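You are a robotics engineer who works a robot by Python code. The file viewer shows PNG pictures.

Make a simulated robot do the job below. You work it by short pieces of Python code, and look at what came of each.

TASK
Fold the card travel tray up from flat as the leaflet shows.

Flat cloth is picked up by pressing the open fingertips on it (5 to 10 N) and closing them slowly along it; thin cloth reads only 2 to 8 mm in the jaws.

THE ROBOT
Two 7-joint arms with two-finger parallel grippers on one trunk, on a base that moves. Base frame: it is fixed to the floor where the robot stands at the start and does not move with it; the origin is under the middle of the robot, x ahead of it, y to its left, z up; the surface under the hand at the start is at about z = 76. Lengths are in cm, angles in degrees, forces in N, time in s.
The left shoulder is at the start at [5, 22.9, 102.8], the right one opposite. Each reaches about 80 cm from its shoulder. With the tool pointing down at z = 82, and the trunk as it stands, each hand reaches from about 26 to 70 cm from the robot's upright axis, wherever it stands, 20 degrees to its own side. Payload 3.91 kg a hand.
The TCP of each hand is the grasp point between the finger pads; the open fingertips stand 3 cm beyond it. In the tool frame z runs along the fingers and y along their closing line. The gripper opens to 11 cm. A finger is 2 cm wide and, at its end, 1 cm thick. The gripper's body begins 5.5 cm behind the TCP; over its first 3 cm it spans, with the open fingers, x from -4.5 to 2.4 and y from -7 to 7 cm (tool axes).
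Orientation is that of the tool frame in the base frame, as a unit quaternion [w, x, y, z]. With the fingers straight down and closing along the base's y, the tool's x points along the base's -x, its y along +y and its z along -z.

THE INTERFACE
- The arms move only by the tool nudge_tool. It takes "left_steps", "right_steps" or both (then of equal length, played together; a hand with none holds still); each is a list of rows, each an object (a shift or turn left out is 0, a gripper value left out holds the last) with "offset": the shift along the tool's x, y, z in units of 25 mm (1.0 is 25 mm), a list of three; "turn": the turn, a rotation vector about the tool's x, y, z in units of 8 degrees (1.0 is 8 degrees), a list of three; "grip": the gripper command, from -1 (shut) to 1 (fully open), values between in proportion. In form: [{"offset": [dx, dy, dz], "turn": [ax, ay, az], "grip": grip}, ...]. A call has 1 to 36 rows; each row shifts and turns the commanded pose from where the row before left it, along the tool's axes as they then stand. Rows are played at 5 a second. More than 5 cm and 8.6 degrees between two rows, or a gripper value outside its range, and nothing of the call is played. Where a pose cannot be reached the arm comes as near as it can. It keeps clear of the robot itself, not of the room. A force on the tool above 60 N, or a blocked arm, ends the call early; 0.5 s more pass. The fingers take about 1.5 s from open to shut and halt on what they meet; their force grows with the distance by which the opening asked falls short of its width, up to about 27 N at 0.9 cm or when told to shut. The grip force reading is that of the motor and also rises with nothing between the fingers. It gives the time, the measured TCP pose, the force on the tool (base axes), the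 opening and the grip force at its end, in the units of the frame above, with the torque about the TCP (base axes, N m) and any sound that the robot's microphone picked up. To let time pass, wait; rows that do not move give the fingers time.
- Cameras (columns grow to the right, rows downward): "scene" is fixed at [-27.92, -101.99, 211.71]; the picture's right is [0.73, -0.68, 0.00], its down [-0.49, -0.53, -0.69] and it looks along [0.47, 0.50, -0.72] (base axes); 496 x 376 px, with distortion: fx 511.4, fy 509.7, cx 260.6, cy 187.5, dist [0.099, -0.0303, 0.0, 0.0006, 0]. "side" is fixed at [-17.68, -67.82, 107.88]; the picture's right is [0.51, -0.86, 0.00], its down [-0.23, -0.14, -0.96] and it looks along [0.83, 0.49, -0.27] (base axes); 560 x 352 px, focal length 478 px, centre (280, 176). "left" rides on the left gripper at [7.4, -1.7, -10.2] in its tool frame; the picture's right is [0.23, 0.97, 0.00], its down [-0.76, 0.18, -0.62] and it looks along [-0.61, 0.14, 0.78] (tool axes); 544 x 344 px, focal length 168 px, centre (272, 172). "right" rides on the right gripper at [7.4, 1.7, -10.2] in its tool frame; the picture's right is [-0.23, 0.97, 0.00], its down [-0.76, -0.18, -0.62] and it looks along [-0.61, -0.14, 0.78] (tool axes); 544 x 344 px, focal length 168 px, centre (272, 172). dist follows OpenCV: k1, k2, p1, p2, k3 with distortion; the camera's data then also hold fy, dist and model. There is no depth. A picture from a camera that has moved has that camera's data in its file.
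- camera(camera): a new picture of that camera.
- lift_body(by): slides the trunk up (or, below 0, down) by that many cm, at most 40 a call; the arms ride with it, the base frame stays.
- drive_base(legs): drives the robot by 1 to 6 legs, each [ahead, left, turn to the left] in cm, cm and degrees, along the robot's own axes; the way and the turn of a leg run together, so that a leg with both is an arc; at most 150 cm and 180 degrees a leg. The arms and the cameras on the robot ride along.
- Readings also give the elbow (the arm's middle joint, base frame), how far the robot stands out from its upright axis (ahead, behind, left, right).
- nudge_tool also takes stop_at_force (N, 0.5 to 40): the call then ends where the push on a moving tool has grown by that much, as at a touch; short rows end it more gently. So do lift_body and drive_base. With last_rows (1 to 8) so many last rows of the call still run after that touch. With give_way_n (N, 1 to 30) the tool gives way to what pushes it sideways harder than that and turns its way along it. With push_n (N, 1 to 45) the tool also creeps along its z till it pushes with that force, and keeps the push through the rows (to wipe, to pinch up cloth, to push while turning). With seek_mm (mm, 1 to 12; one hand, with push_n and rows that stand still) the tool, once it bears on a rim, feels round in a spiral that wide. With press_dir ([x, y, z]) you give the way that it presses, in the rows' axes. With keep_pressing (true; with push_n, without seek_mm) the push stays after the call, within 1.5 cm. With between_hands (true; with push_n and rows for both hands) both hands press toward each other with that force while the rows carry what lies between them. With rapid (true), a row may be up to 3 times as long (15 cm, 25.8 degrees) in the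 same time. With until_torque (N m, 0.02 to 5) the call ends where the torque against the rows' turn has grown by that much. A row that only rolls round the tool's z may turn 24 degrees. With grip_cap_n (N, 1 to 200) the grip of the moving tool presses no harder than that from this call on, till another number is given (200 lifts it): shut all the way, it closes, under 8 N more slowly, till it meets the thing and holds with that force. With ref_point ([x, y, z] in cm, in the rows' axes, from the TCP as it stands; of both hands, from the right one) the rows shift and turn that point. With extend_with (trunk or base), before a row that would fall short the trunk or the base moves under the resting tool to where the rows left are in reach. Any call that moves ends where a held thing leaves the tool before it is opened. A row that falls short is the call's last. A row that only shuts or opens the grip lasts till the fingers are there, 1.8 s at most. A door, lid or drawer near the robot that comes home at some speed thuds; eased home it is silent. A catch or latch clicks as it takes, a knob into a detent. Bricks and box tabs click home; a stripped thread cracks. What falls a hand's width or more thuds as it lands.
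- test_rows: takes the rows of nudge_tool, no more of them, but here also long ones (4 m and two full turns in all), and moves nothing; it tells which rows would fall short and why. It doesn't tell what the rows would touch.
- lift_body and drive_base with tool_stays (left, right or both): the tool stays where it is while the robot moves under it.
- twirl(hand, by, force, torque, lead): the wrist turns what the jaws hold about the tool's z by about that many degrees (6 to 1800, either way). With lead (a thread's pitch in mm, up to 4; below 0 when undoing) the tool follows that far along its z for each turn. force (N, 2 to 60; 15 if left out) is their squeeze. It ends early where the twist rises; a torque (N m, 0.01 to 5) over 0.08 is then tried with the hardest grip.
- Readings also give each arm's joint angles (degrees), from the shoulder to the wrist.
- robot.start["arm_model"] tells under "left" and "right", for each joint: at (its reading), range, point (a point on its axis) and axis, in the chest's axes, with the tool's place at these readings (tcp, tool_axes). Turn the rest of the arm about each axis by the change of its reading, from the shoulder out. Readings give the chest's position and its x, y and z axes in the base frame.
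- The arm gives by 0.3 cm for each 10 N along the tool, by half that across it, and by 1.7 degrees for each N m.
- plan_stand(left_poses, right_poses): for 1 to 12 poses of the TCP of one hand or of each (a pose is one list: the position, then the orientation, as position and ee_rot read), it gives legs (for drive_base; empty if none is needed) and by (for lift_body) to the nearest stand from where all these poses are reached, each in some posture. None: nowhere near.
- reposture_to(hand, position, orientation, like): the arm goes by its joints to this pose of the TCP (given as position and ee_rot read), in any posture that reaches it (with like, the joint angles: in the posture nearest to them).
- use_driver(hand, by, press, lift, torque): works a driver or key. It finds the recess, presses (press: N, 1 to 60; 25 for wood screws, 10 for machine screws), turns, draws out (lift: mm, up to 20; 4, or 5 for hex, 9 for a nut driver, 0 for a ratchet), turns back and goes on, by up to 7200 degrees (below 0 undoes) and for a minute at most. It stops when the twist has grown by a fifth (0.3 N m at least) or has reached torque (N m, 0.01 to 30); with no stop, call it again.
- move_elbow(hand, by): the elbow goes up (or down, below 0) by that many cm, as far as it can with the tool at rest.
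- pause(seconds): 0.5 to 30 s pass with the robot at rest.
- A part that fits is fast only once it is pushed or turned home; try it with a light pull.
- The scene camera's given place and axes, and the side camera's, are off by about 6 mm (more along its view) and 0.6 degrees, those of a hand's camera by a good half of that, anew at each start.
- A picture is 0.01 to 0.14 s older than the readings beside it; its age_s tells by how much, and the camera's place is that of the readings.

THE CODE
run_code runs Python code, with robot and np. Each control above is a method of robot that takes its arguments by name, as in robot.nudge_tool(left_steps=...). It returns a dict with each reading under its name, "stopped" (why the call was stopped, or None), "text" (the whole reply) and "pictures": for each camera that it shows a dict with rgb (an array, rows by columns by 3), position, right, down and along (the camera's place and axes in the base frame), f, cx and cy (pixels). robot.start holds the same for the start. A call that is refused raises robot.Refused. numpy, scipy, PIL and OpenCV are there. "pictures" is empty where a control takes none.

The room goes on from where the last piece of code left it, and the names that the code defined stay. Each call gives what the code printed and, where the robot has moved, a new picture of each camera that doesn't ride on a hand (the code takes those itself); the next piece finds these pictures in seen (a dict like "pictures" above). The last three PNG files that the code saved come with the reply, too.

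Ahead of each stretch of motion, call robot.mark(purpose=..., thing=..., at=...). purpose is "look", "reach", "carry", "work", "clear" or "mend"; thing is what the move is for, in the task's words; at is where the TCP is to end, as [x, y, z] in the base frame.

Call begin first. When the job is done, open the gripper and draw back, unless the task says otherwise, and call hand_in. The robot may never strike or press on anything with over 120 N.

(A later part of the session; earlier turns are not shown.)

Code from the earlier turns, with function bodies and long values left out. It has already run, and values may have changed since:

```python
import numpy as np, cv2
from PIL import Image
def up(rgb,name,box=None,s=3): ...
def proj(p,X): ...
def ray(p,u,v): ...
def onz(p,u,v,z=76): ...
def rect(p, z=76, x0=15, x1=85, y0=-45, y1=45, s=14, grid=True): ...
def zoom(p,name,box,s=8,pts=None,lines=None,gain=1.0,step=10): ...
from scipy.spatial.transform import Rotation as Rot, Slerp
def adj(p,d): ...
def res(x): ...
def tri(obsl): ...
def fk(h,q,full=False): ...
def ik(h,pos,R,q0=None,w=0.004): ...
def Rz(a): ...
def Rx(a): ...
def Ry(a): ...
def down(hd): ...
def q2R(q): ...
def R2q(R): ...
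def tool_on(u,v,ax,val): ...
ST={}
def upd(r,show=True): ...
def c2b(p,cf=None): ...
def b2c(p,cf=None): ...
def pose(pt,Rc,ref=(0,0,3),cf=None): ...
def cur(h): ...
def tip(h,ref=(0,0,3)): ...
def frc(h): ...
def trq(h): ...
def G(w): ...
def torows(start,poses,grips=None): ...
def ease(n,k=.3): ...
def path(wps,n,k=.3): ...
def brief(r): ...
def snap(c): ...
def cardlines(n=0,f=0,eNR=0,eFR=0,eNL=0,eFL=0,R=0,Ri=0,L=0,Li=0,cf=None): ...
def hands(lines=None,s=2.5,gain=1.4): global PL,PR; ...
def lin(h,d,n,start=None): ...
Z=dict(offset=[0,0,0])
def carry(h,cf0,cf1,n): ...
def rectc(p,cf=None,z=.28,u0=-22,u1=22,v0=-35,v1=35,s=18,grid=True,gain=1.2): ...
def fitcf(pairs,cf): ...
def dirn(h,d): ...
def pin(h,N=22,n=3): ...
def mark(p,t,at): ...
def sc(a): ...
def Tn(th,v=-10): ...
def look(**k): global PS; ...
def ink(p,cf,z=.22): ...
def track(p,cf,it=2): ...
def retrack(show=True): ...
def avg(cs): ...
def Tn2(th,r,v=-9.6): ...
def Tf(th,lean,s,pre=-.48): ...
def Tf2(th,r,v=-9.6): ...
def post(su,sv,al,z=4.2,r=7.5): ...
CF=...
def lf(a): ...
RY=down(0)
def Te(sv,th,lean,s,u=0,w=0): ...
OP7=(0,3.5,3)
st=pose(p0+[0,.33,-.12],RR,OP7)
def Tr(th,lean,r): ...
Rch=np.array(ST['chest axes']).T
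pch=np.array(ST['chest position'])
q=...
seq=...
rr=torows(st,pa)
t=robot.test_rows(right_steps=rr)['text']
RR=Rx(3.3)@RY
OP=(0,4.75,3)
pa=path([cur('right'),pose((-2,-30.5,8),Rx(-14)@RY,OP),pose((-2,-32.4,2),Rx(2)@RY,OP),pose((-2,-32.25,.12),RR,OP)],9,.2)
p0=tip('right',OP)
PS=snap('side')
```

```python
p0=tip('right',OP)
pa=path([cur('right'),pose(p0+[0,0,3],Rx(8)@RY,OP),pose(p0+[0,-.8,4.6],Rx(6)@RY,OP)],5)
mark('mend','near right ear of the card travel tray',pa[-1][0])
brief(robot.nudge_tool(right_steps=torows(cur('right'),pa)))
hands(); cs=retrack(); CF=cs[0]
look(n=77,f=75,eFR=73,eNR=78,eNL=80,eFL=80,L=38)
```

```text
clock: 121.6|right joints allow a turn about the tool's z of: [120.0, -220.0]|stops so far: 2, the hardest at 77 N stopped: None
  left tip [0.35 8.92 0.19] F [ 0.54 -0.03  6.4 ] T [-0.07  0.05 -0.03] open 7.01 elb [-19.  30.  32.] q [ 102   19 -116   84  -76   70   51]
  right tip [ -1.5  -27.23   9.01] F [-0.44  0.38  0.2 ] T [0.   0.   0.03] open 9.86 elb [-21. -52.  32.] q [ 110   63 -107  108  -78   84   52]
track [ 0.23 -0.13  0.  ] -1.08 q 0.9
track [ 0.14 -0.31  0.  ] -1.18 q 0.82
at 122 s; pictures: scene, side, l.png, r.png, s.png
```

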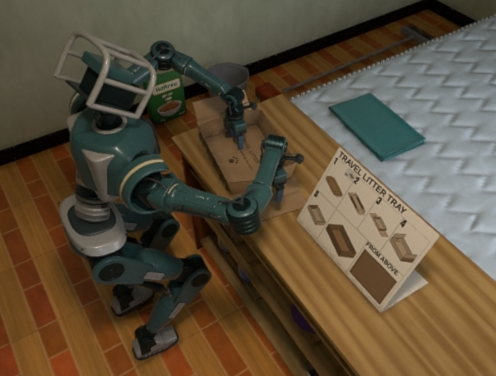

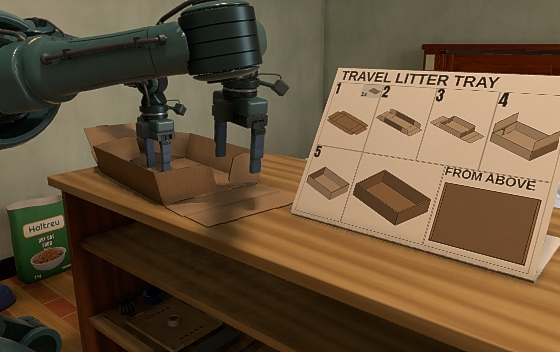

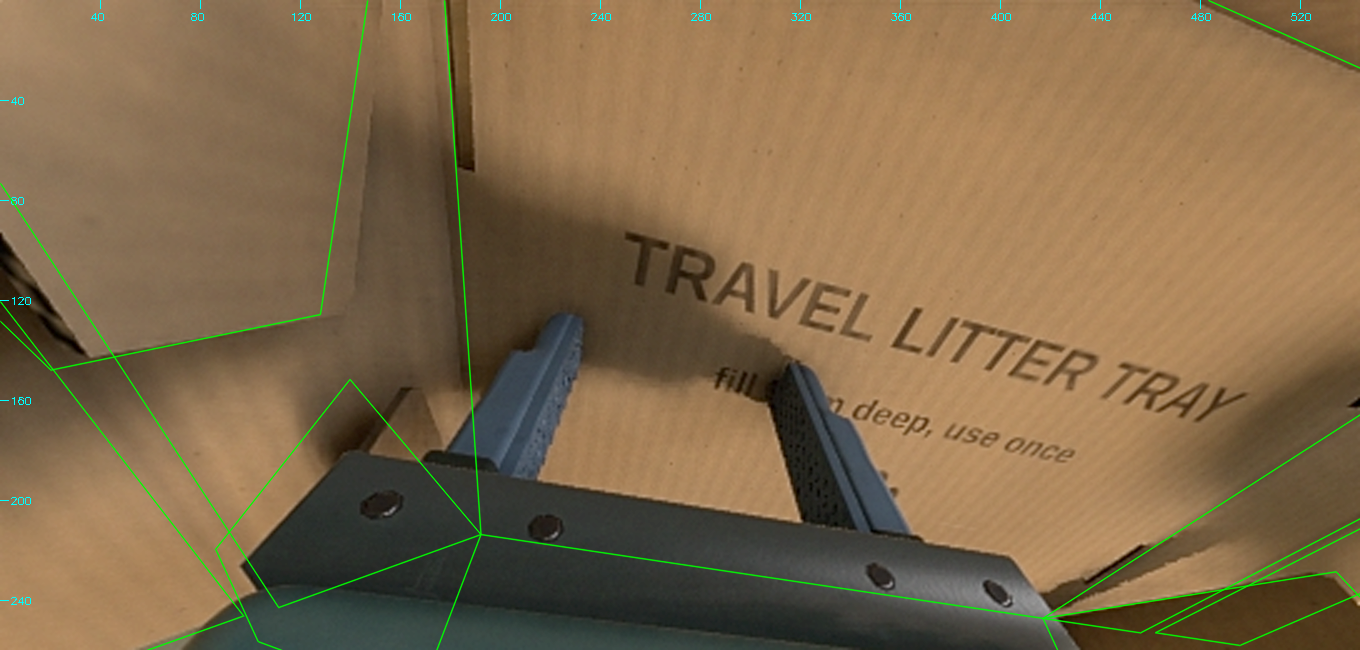

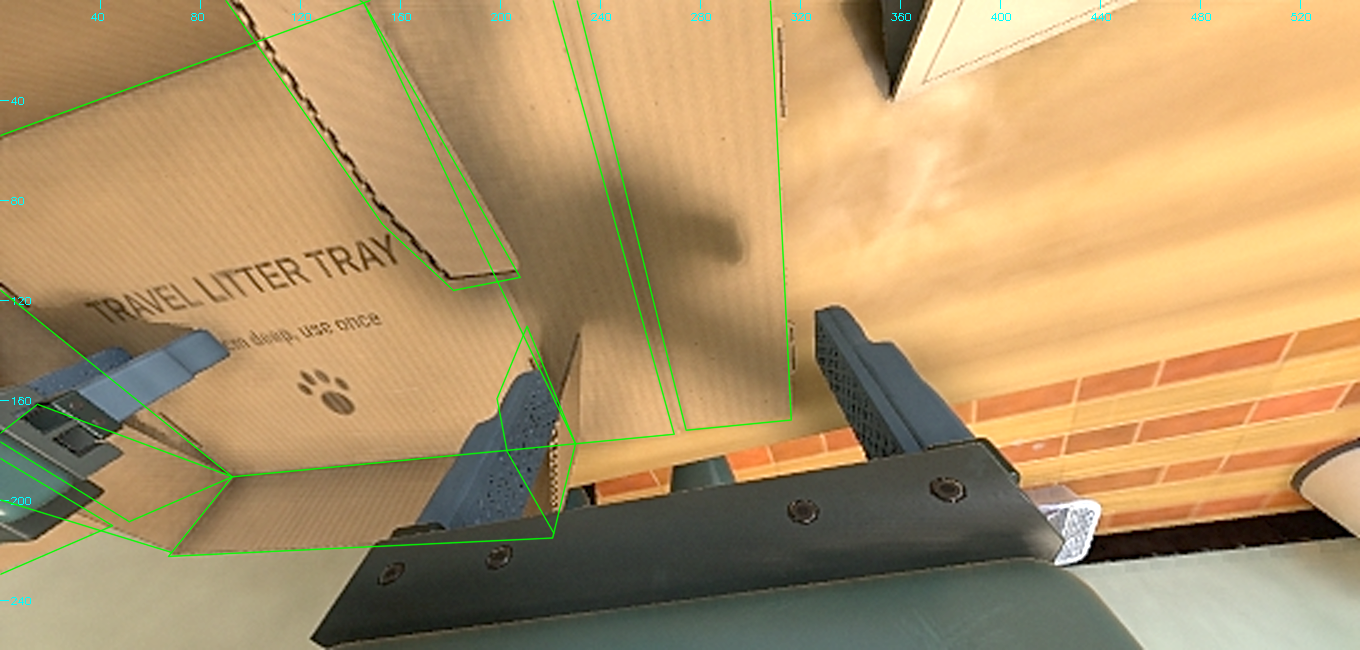

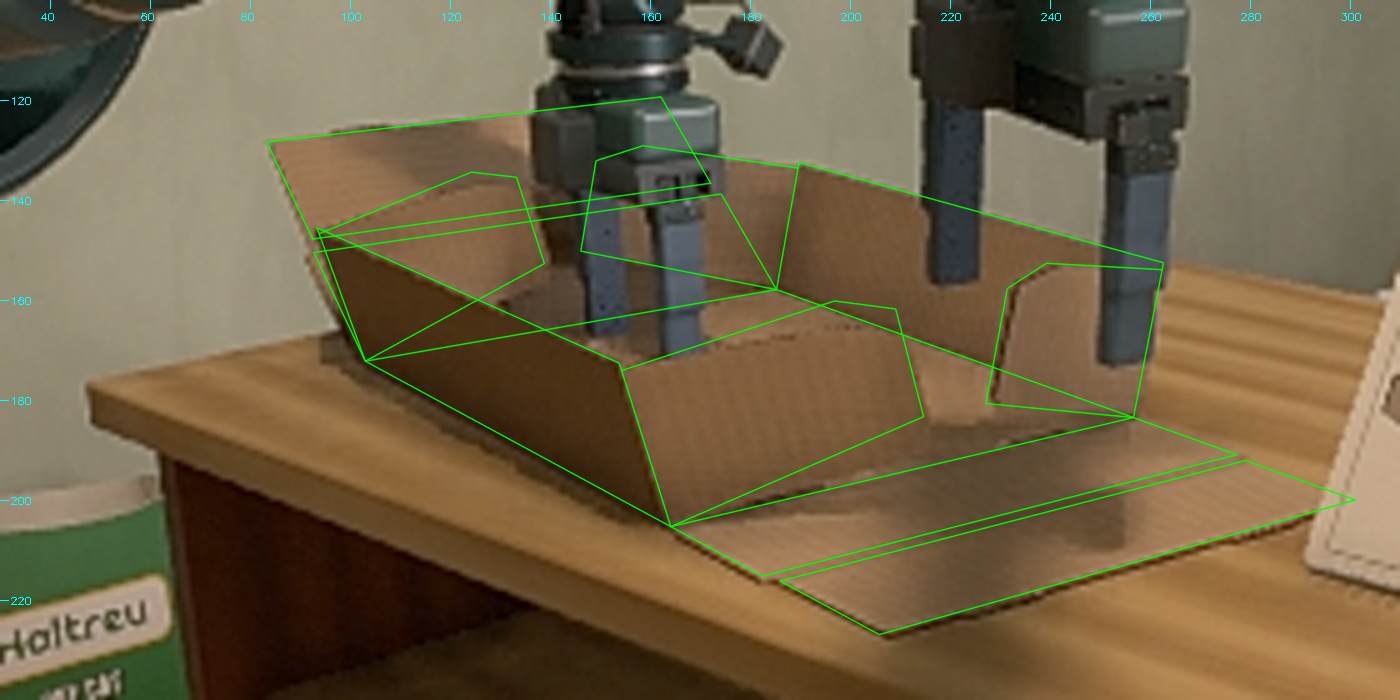

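```python
CF=avg(cs)
mark('work','floor of the card travel tray (hold down)',cur('left')[0])
pin('left',19,2)
RR=Rx(4.2)@RY; IN7=(0,-4.5,3)
pa=path([cur('right'),pose((-2.2,-23.6,8.6),Rx(5.5)@RY,IN7),pose((-3.5,-23,5.5),RR,IN7),pose((-3.7,-21,4.6),RR,IN7),pose((-3.7,-17.7,4.5),RR,IN7)],8,.25)
pb=path([pa[-1],pose((-3.3,-21.5,4),RR,IN7),pose((-2,-32.4,1.5),RR,OP7),pose((-2,-32.4,.25),RR,OP7)],7,.3)
mark('mend','near right ear of the card travel tray',pb[-1][0])
r=brief(robot.nudge_tool(right_steps=torows(cur('right'),pa+pb,{0:7})))
print(tip('right',OP7))
look(n=77,f=75,eFR=73,eNR=78,eNL=80,eFL=80,L=38)
```

```text
clock: 122.2|left joints allow a turn about the tool's z of: [220.0, -130.0]|stops so far: 2, the hardest at 77 N stopped: None
  left tip [-0.01  9.15  0.18] F [-3.11  0.39 18.3 ] T [ 0.03  0.22 -0.04] open 7.01 elb [-19.  30.  32.] q [ 102   19 -116   84  -76   70   51]
  right tip [ -1.23 -27.15   8.99] F [-0.18 -0.7  -0.4 ] T [ 0.01  0.   -0.01] open 9.86 elb [-20. -52.  32.] q [ 110   63 -107  108  -78   84   52]
clock: 125.7|right joints allow a turn about the tool's z of: [120.0, -220.0]|stops so far: 2, the hardest at 77 N stopped: None
  left tip [-0.01  9.14  0.18] F [-3.17  2.38 19.8 ] T [-0.04  0.19 -0.07] open 7.01 elb [-20.  30.  32.] q [ 102   19 -116   84  -76   70   51]
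  right tip [ -1.91 -28.9    0.63] F [0.09 0.03 0.  ] T [ 0.01 -0.02  0.  ] open 6.98 elb [-21. -53.  29.] q [ 101   65 -111  110  -87   75   53]
[ -1.91 -32.39   0.39]
at 126 s; pictures: scene, side, l.png, r.png, s.png
```

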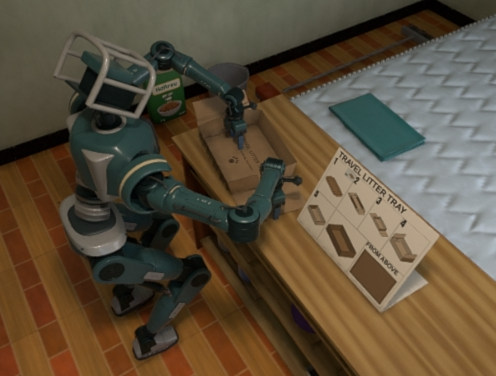

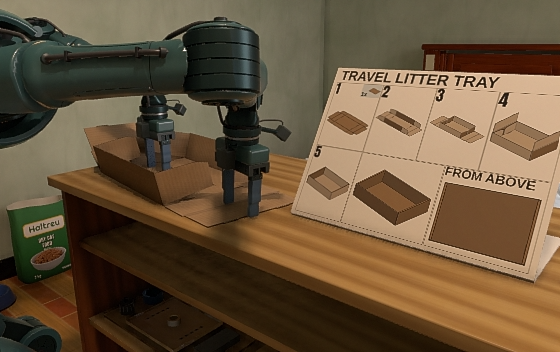

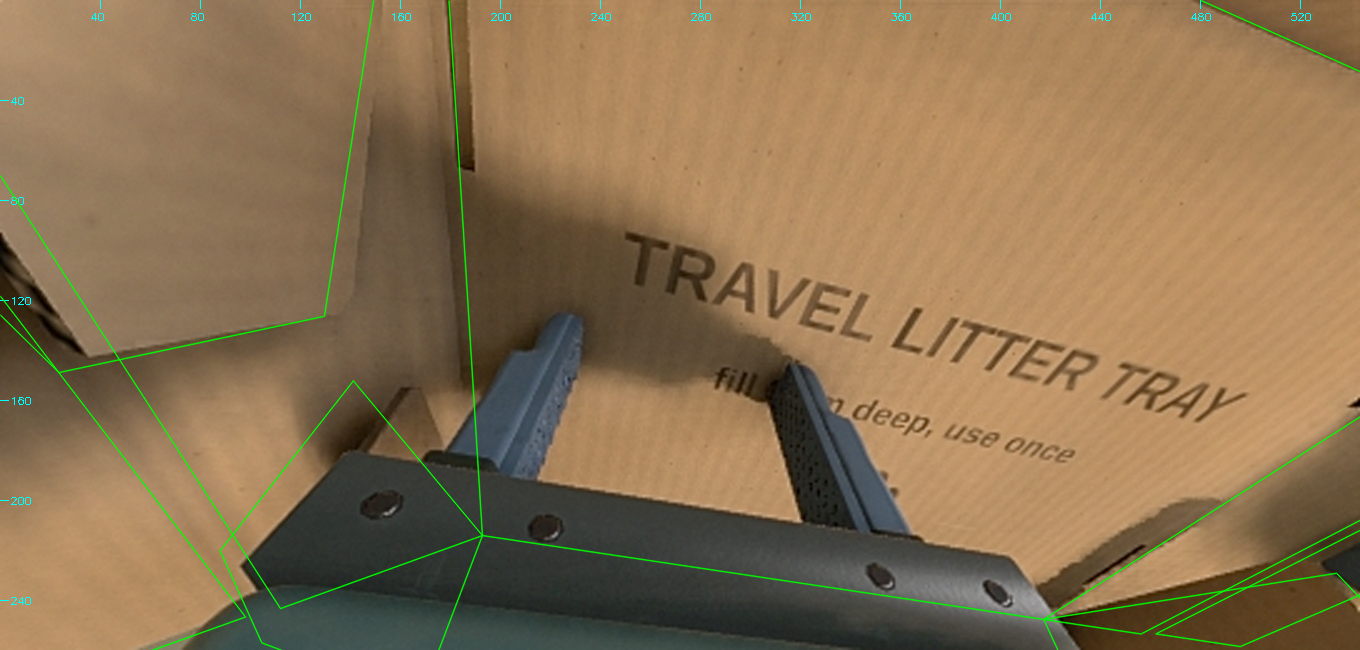

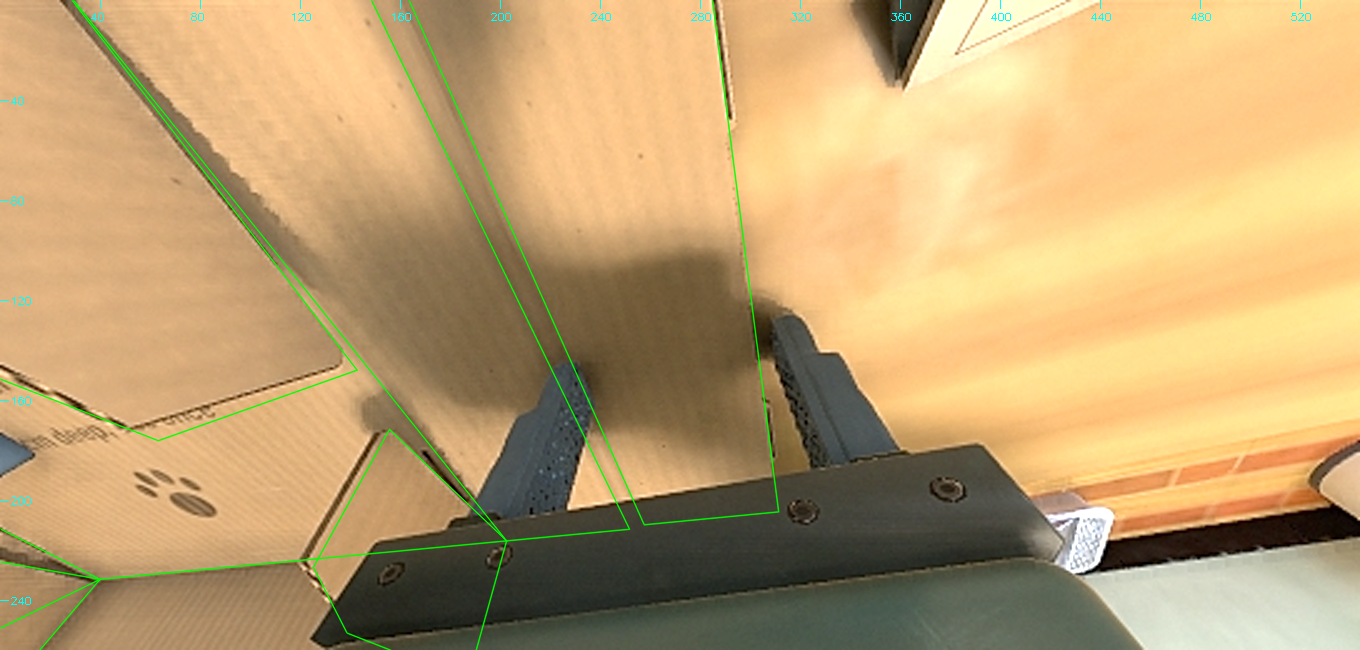

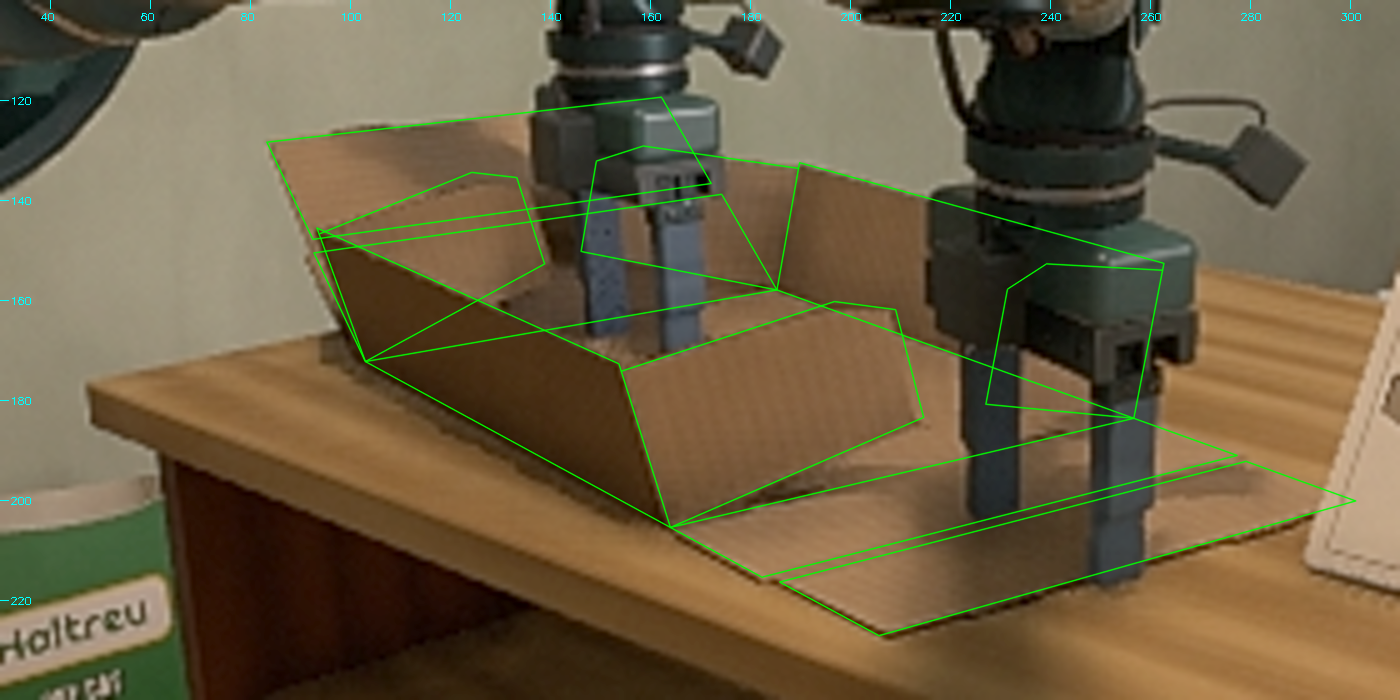

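```python
mark('mend','right end wall of the card travel tray',pose((-2,-31.7,.1),RR,OP7)[0])
brief(robot.nudge_tool(right_steps=lin('right',(0,.15,-.3),1)+[Z]+lin('right',(0,1.1,0),4)+[Z]*2,push_n=2.2,press_dir=dirn('right',(0,0,-1))))
hands(); print(tip('right',OP7),Rot.from_matrix(Rz(-CF['a'])@cur('right')[1]@RY.T).as_rotvec(degrees=True))
zoom(PR,'r.png',(180,80,380,200),7,gain=1.5)
PS=snap('side');zoom(PS,'s.png',(170,175,300,235),11,step=20)
```

```text
clock: 127.4|right joints allow a turn about the tool's z of: [110.0, -220.0]|stops so far: 2, the hardest at 77 N stopped: None
  left tip [-0.01  9.14  0.18] F [-1.58  3.9  18.8 ] T [-0.05  0.18 -0.14] open 7.01 elb [-19.  30.  32.] q [ 102   19 -116   84  -76   70   51]
  right tip [ -1.95 -28.15   0.3 ] F [  0.02 -12.71   2.8 ] T [-0.47 -0.03  0.02] open 7.18 elb [-20. -52.  29.] q [ 100   63 -111  110  -88   75   56]
[ -1.96 -31.65   0.14] [ 2.75  0.24 -0.19]
at 127 s; pictures: scene, side, l.png, r.png, s.png
```

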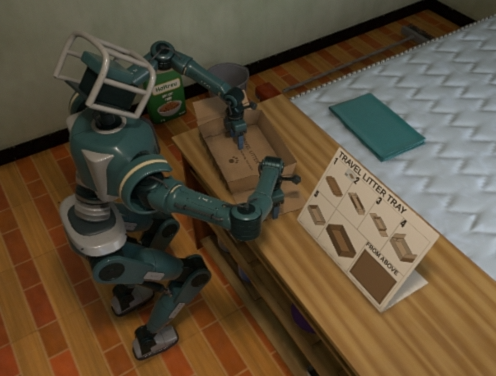

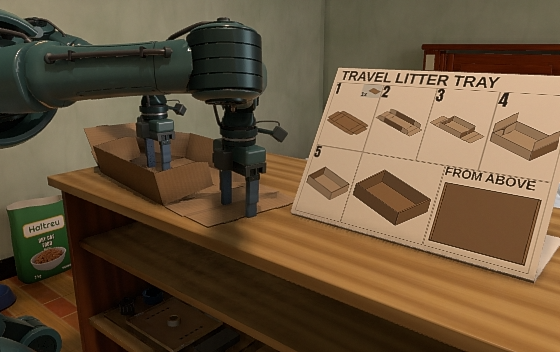

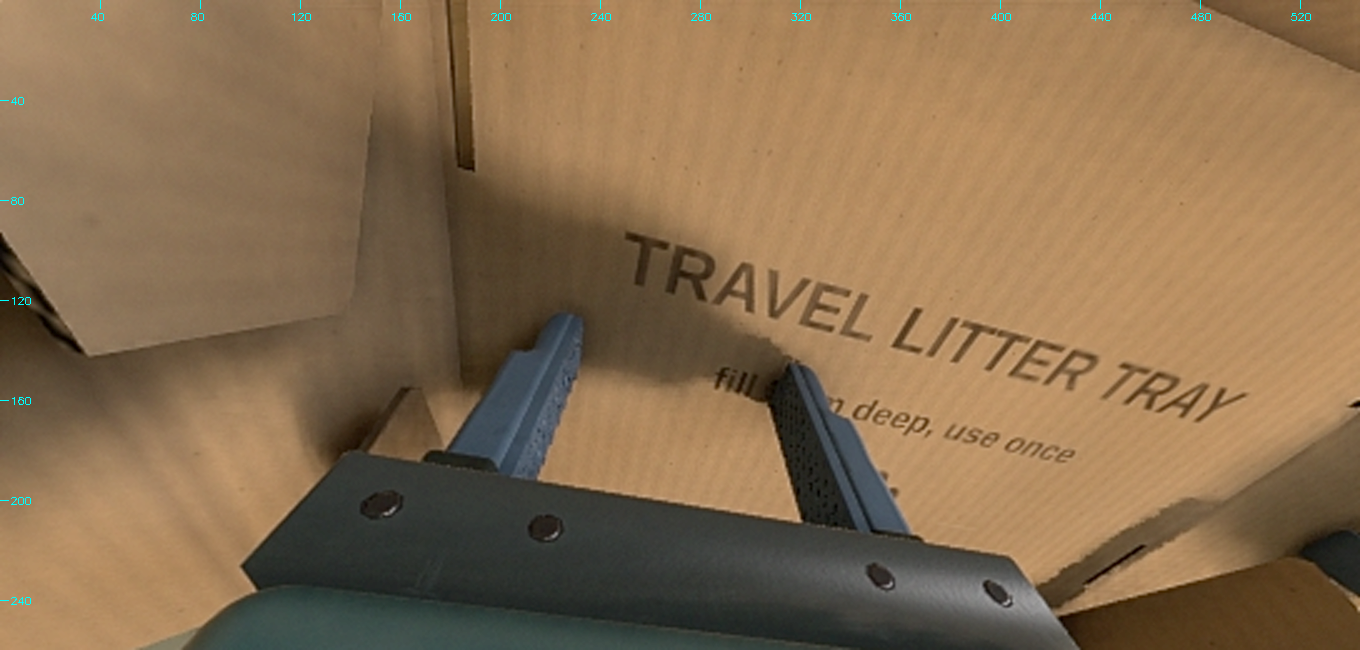

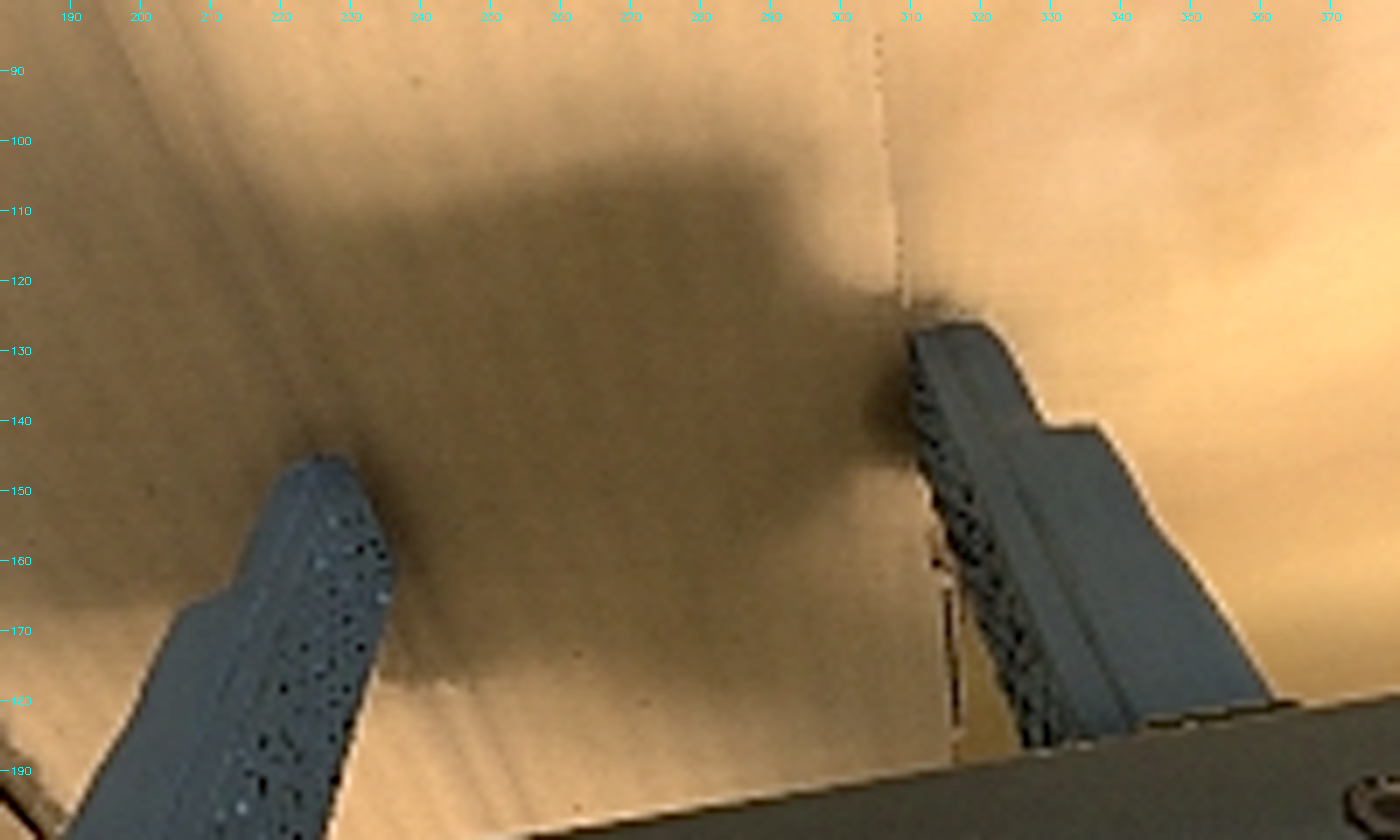

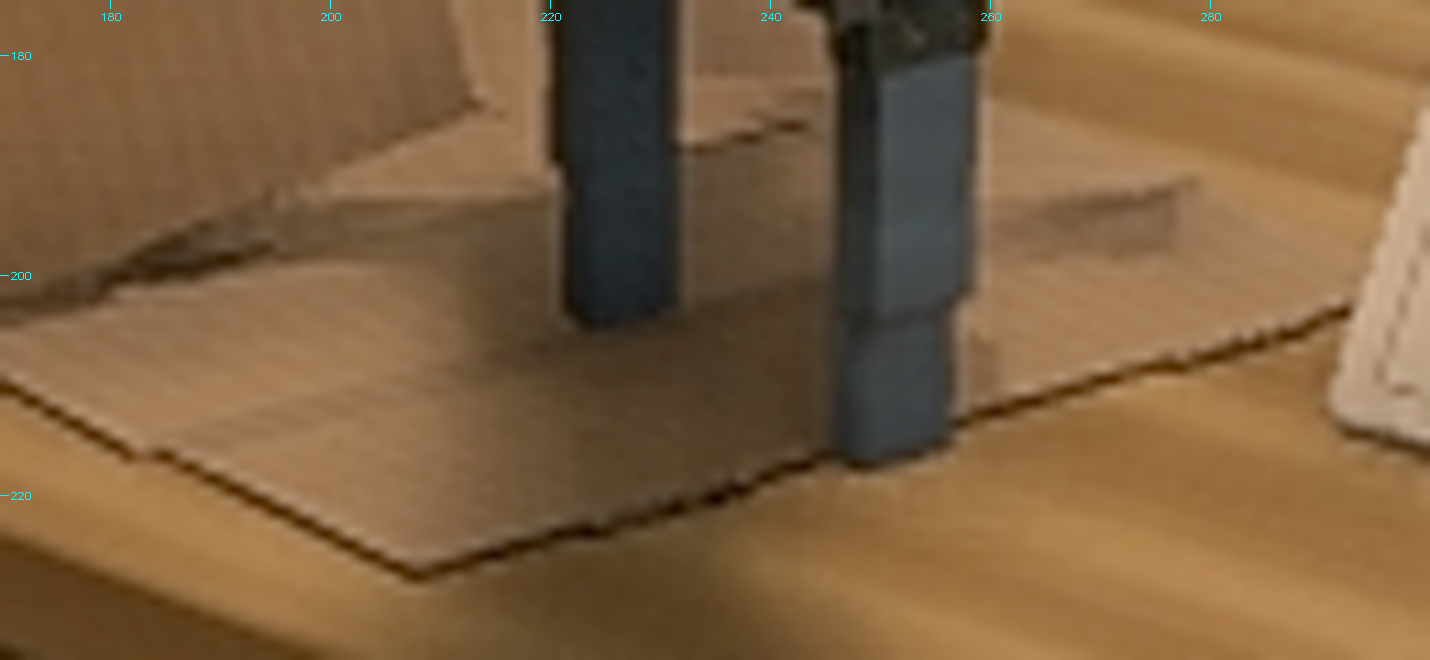

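```python
p0=tip('right',OP7); Rc=Rz(-CF['a'])@cur('right')[1]
pa=[pose(p0+[0,15*(1-sc(t)[1]),15*sc(t)[0]+.1],Rc,OP7) for t in (.5,2,4.5,7.5,10)]
mark('work','right end wall of the card travel tray',pa[-1][0])
brief(robot.nudge_tool(right_steps=torows(cur('right'),pa)))
hands(); print(tip('right',OP7),Rot.from_matrix(Rz(-CF['a'])@cur('right')[1]@RY.T).as_rotvec(degrees=True))
zoom(PR,'r.png',(180,80,380,200),7,gain=1.5)
PS=snap('side');zoom(PS,'s.png',(160,165,300,235),10,step=20)
```

```text
clock: 128.7|right joints allow a turn about the tool's z of: [110.0, -220.0]|stops so far: 2, the hardest at 77 N stopped: None
  left tip [-0.05  9.38  0.29] F [-2.45  4.86 19.9 ] T [-0.09  0.17 -0.1 ] open 6.92 elb [-19.  30.  32.] q [ 102   19 -116   84  -76   70   51]
  right tip [ -1.92 -27.75   2.74] F [-1.06 -8.43  1.3 ] T [-0.27  0.04  0.04] open 7.11 elb [-20. -52.  29.] q [ 102   63 -109  111  -85   78   56]
[ -1.93 -31.24   2.55] [ 3.2   0.31 -0.3 ]
at 129 s; pictures: scene, side, l.png, r.png, s.png
```

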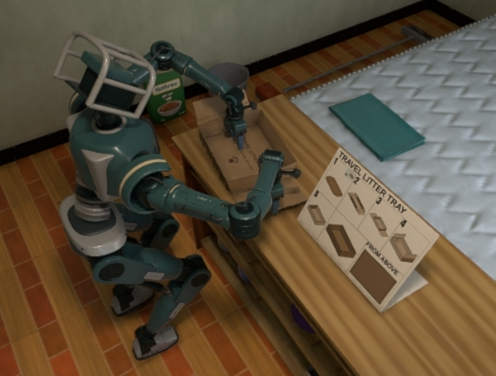

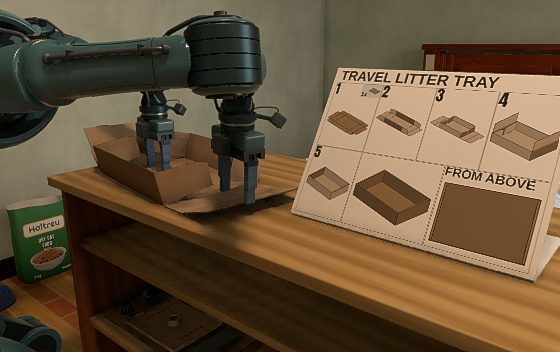

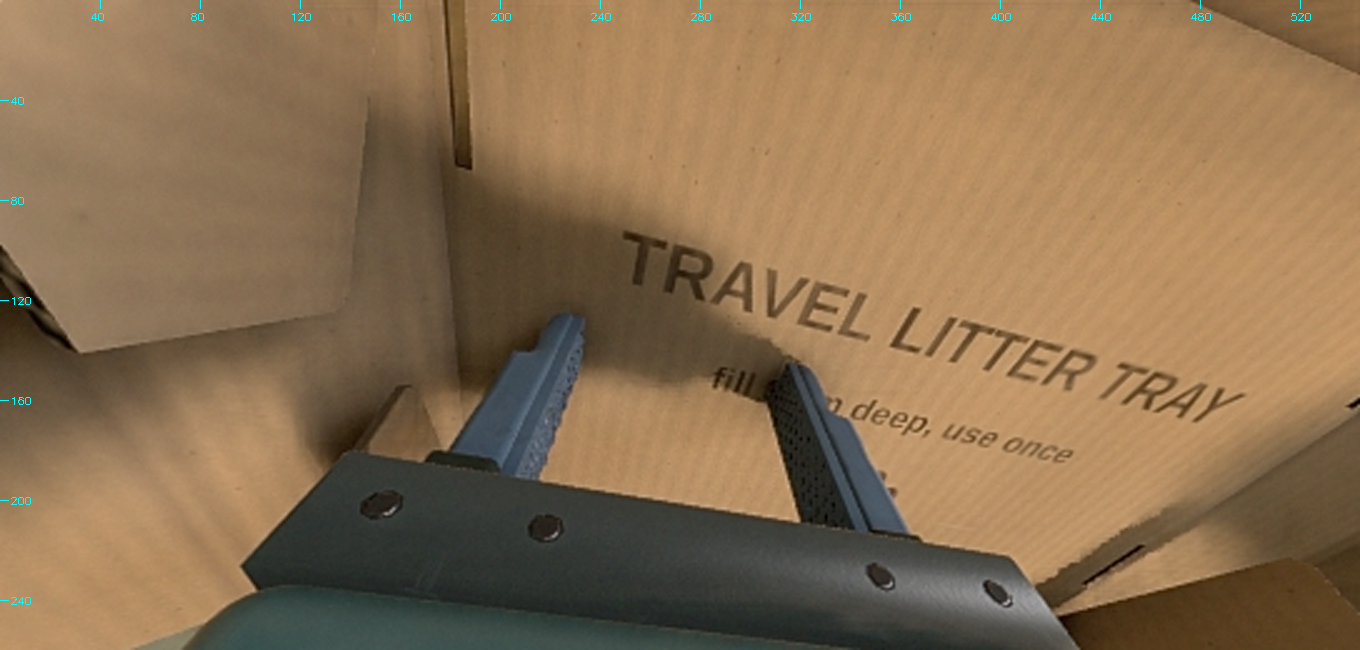

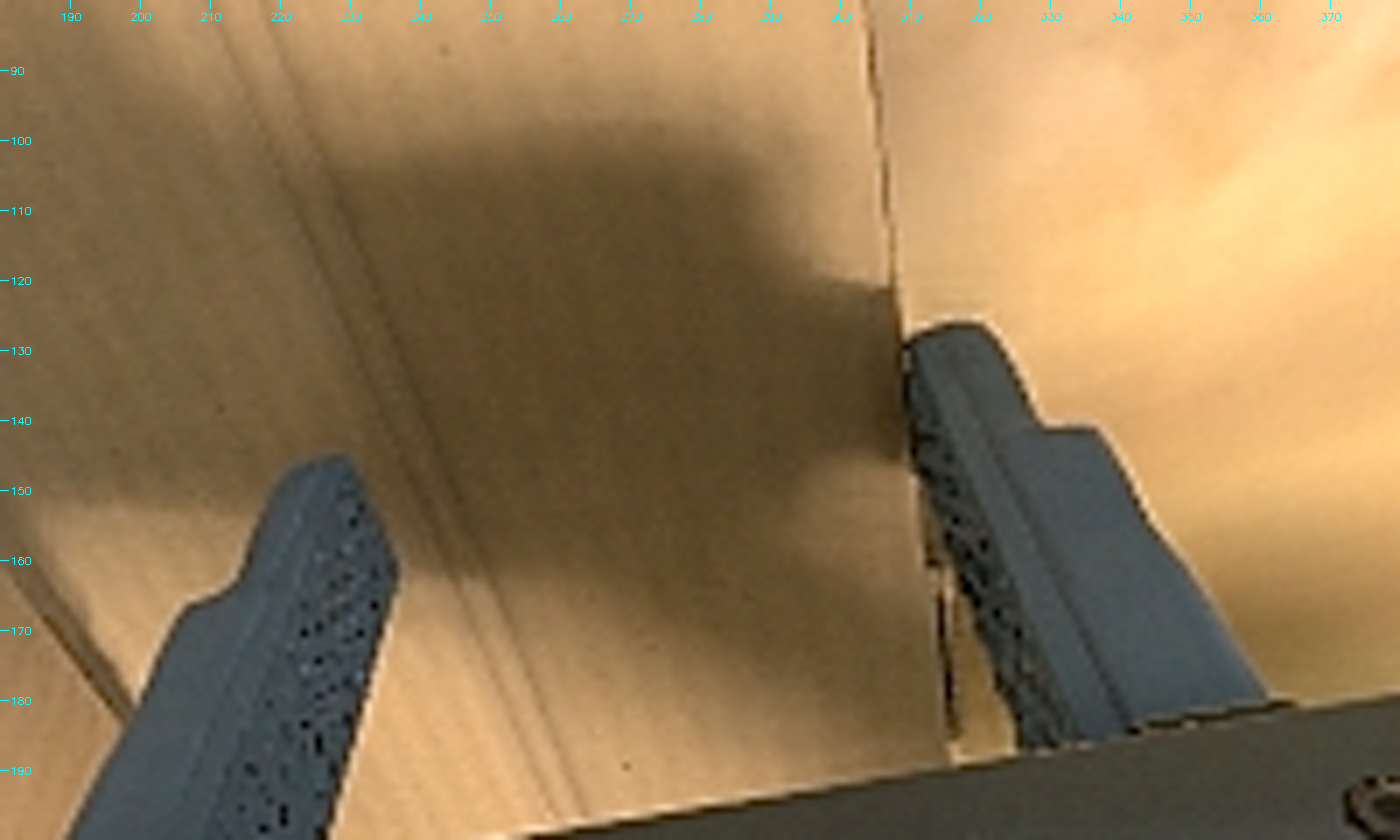

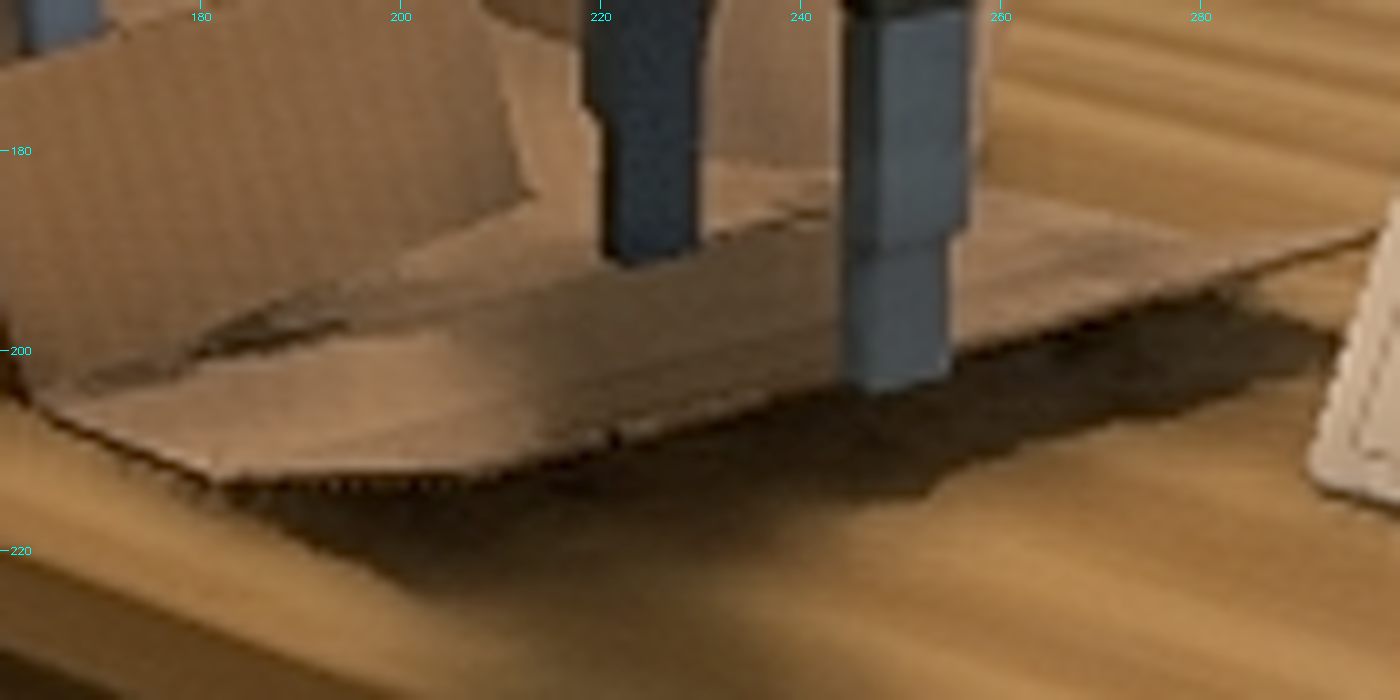

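```python
p1=tip('right',OP7); Rc=Rz(-CF['a'])@cur('right')[1]
H=np.array([p1[0],-16.7,.15]); r1=np.linalg.norm(p1-H); th1=np.degrees(np.arctan2(p1[2]-.15,H[1]-p1[1])); print(r1,th1)
def Tr2(th,pre=.36,dr=0):
    s_,c_=sc(th); return pose(H+(r1-pre+dr)*np.array([0,-c_,s_]),Rx(-.62*(th-th1))@Rc,OP7)
pa=[Tr2(t,dr=-.1*min(1,(t-th1)/15)) for t in (11,14.5,19,24,29.5,35,40.5,46,50.5,53)]
mark('work','right end wall of the card travel tray',pa[-1][0])
brief(robot.nudge_tool(right_steps=torows(Tr2(th1),pa)))
print(tip('right',OP7)); look(n=77,f=75,eFR=73,eNR=78,eNL=80,eFL=80,L=38,R=43,Ri=22)
```

```text
14.738529908012834 9.369021430340045
clock: 131.8|right joints allow a turn about the tool's z of: [100.0, -240.0]|stops so far: 2, the hardest at 77 N stopped: None
  left tip [-0.05  9.37  0.29] F [-2.31  3.85 19.  ] T [-0.04  0.19 -0.13] open 6.95 elb [-19.  30.  32.] q [ 102   19 -116   84  -76   69   51]
  right tip [ -1.91 -22.16  10.4 ] F [ 1.42  0.18 -0.3 ] T [ 0.02  0.02 -0.04] open 6.98 elb [-13. -41.  36.] q [ 111   37 -110  104  -82  102   72]
[ -1.91 -25.37  11.79]
at 132 s; pictures: scene, side, l.png, r.png, s.png
```

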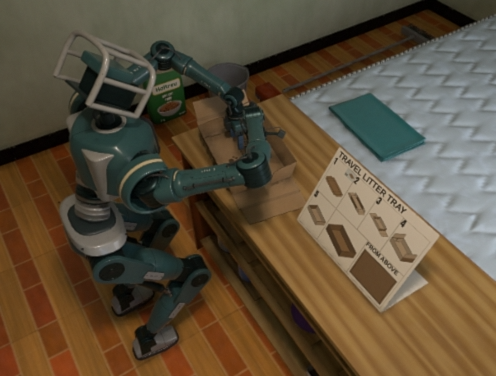

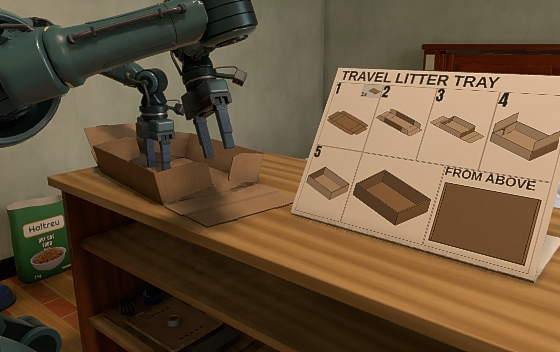

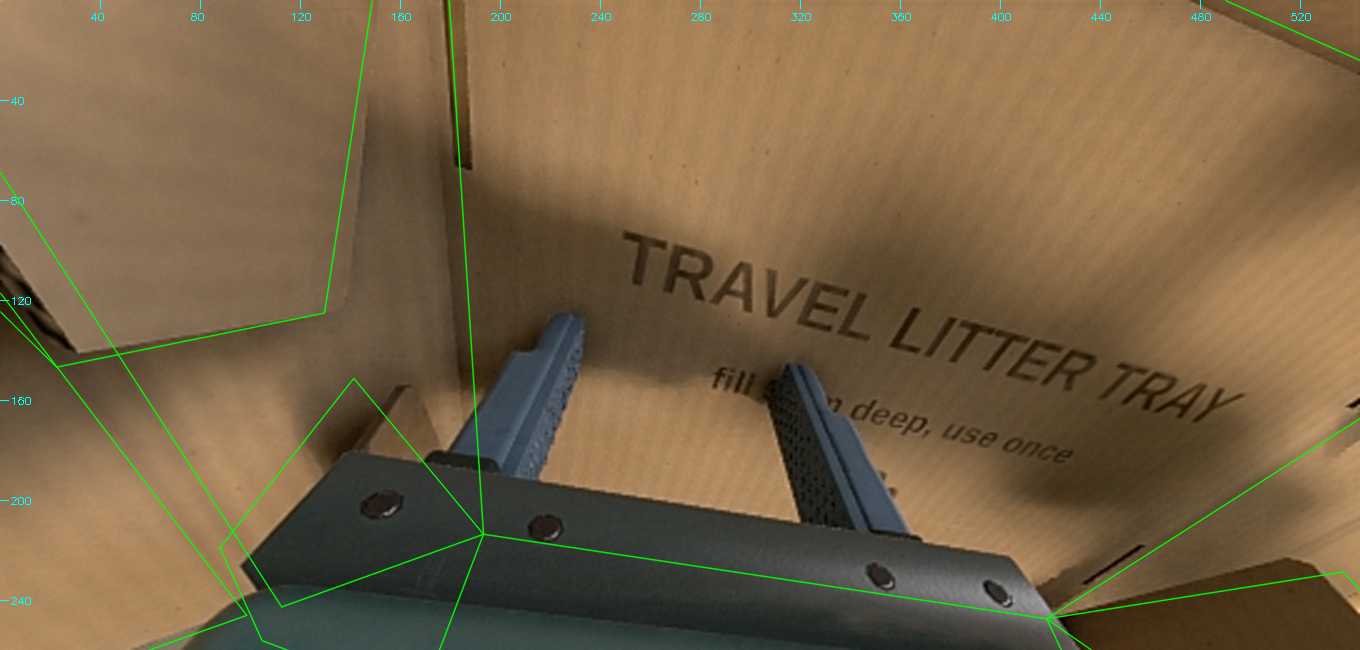

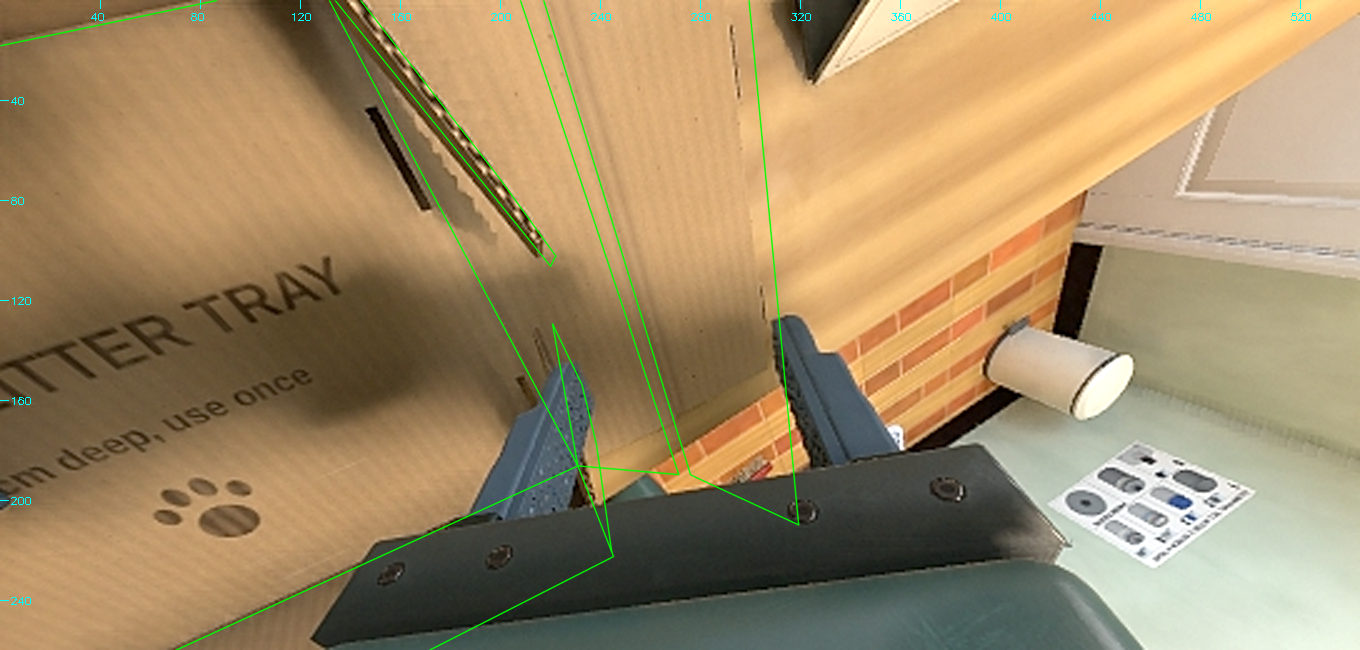

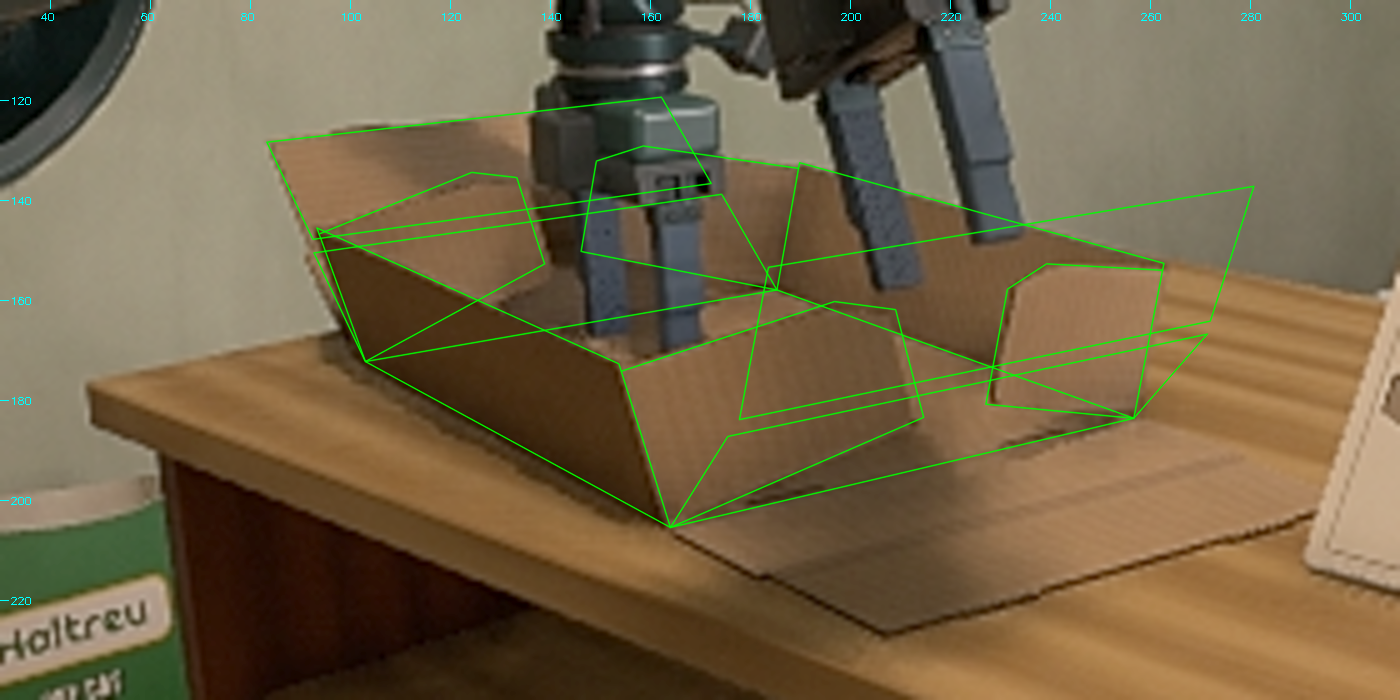

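```python
cs=retrack(); CF=avg(cs); print(CF,Rz(9.8)@CF['o'])
for uv in ((640/2.5,482/2.5),(1085/2.5,190/2.5),(900/2.5,310/2.5)): print(b2c(onz(PR,*uv,76)),Rz(9.8)@onz(PR,*uv,76))
Image.fromarray(rectc(PR,z=0,u0=-20,u1=10,v0=-45,v1=-10,s=32)).save('a.png')
zoom(PS,'s.png',(130,175,300,245),8,step=20,lines=cardlines(n=77,f=75,eFR=73,eNR=78)[-4:-2]+[[Rz(-9.8)@np.array([42.7,b,76]) for b in(-30,30)]])
```

```text
track [-0.09  0.19  0.  ] -0.36 q 0.86
track [0.09 0.16 0.  ] 0.16 q 0.94
{'o': array([64.01,  9.56, 76.  ]), 'a': np.float64(-19.488938852765777)} [61.44 20.32 76.  ]
[-15.59 -20.08   0.  ] [42.69  3.15 76.  ]
[ -7.7  -62.79   0.  ] [ 43.28 -40.27  76.  ]
[-11.03 -44.07   0.  ] [ 43.15 -21.27  76.  ]
at 132 s; pictures: a.png, s.png
```

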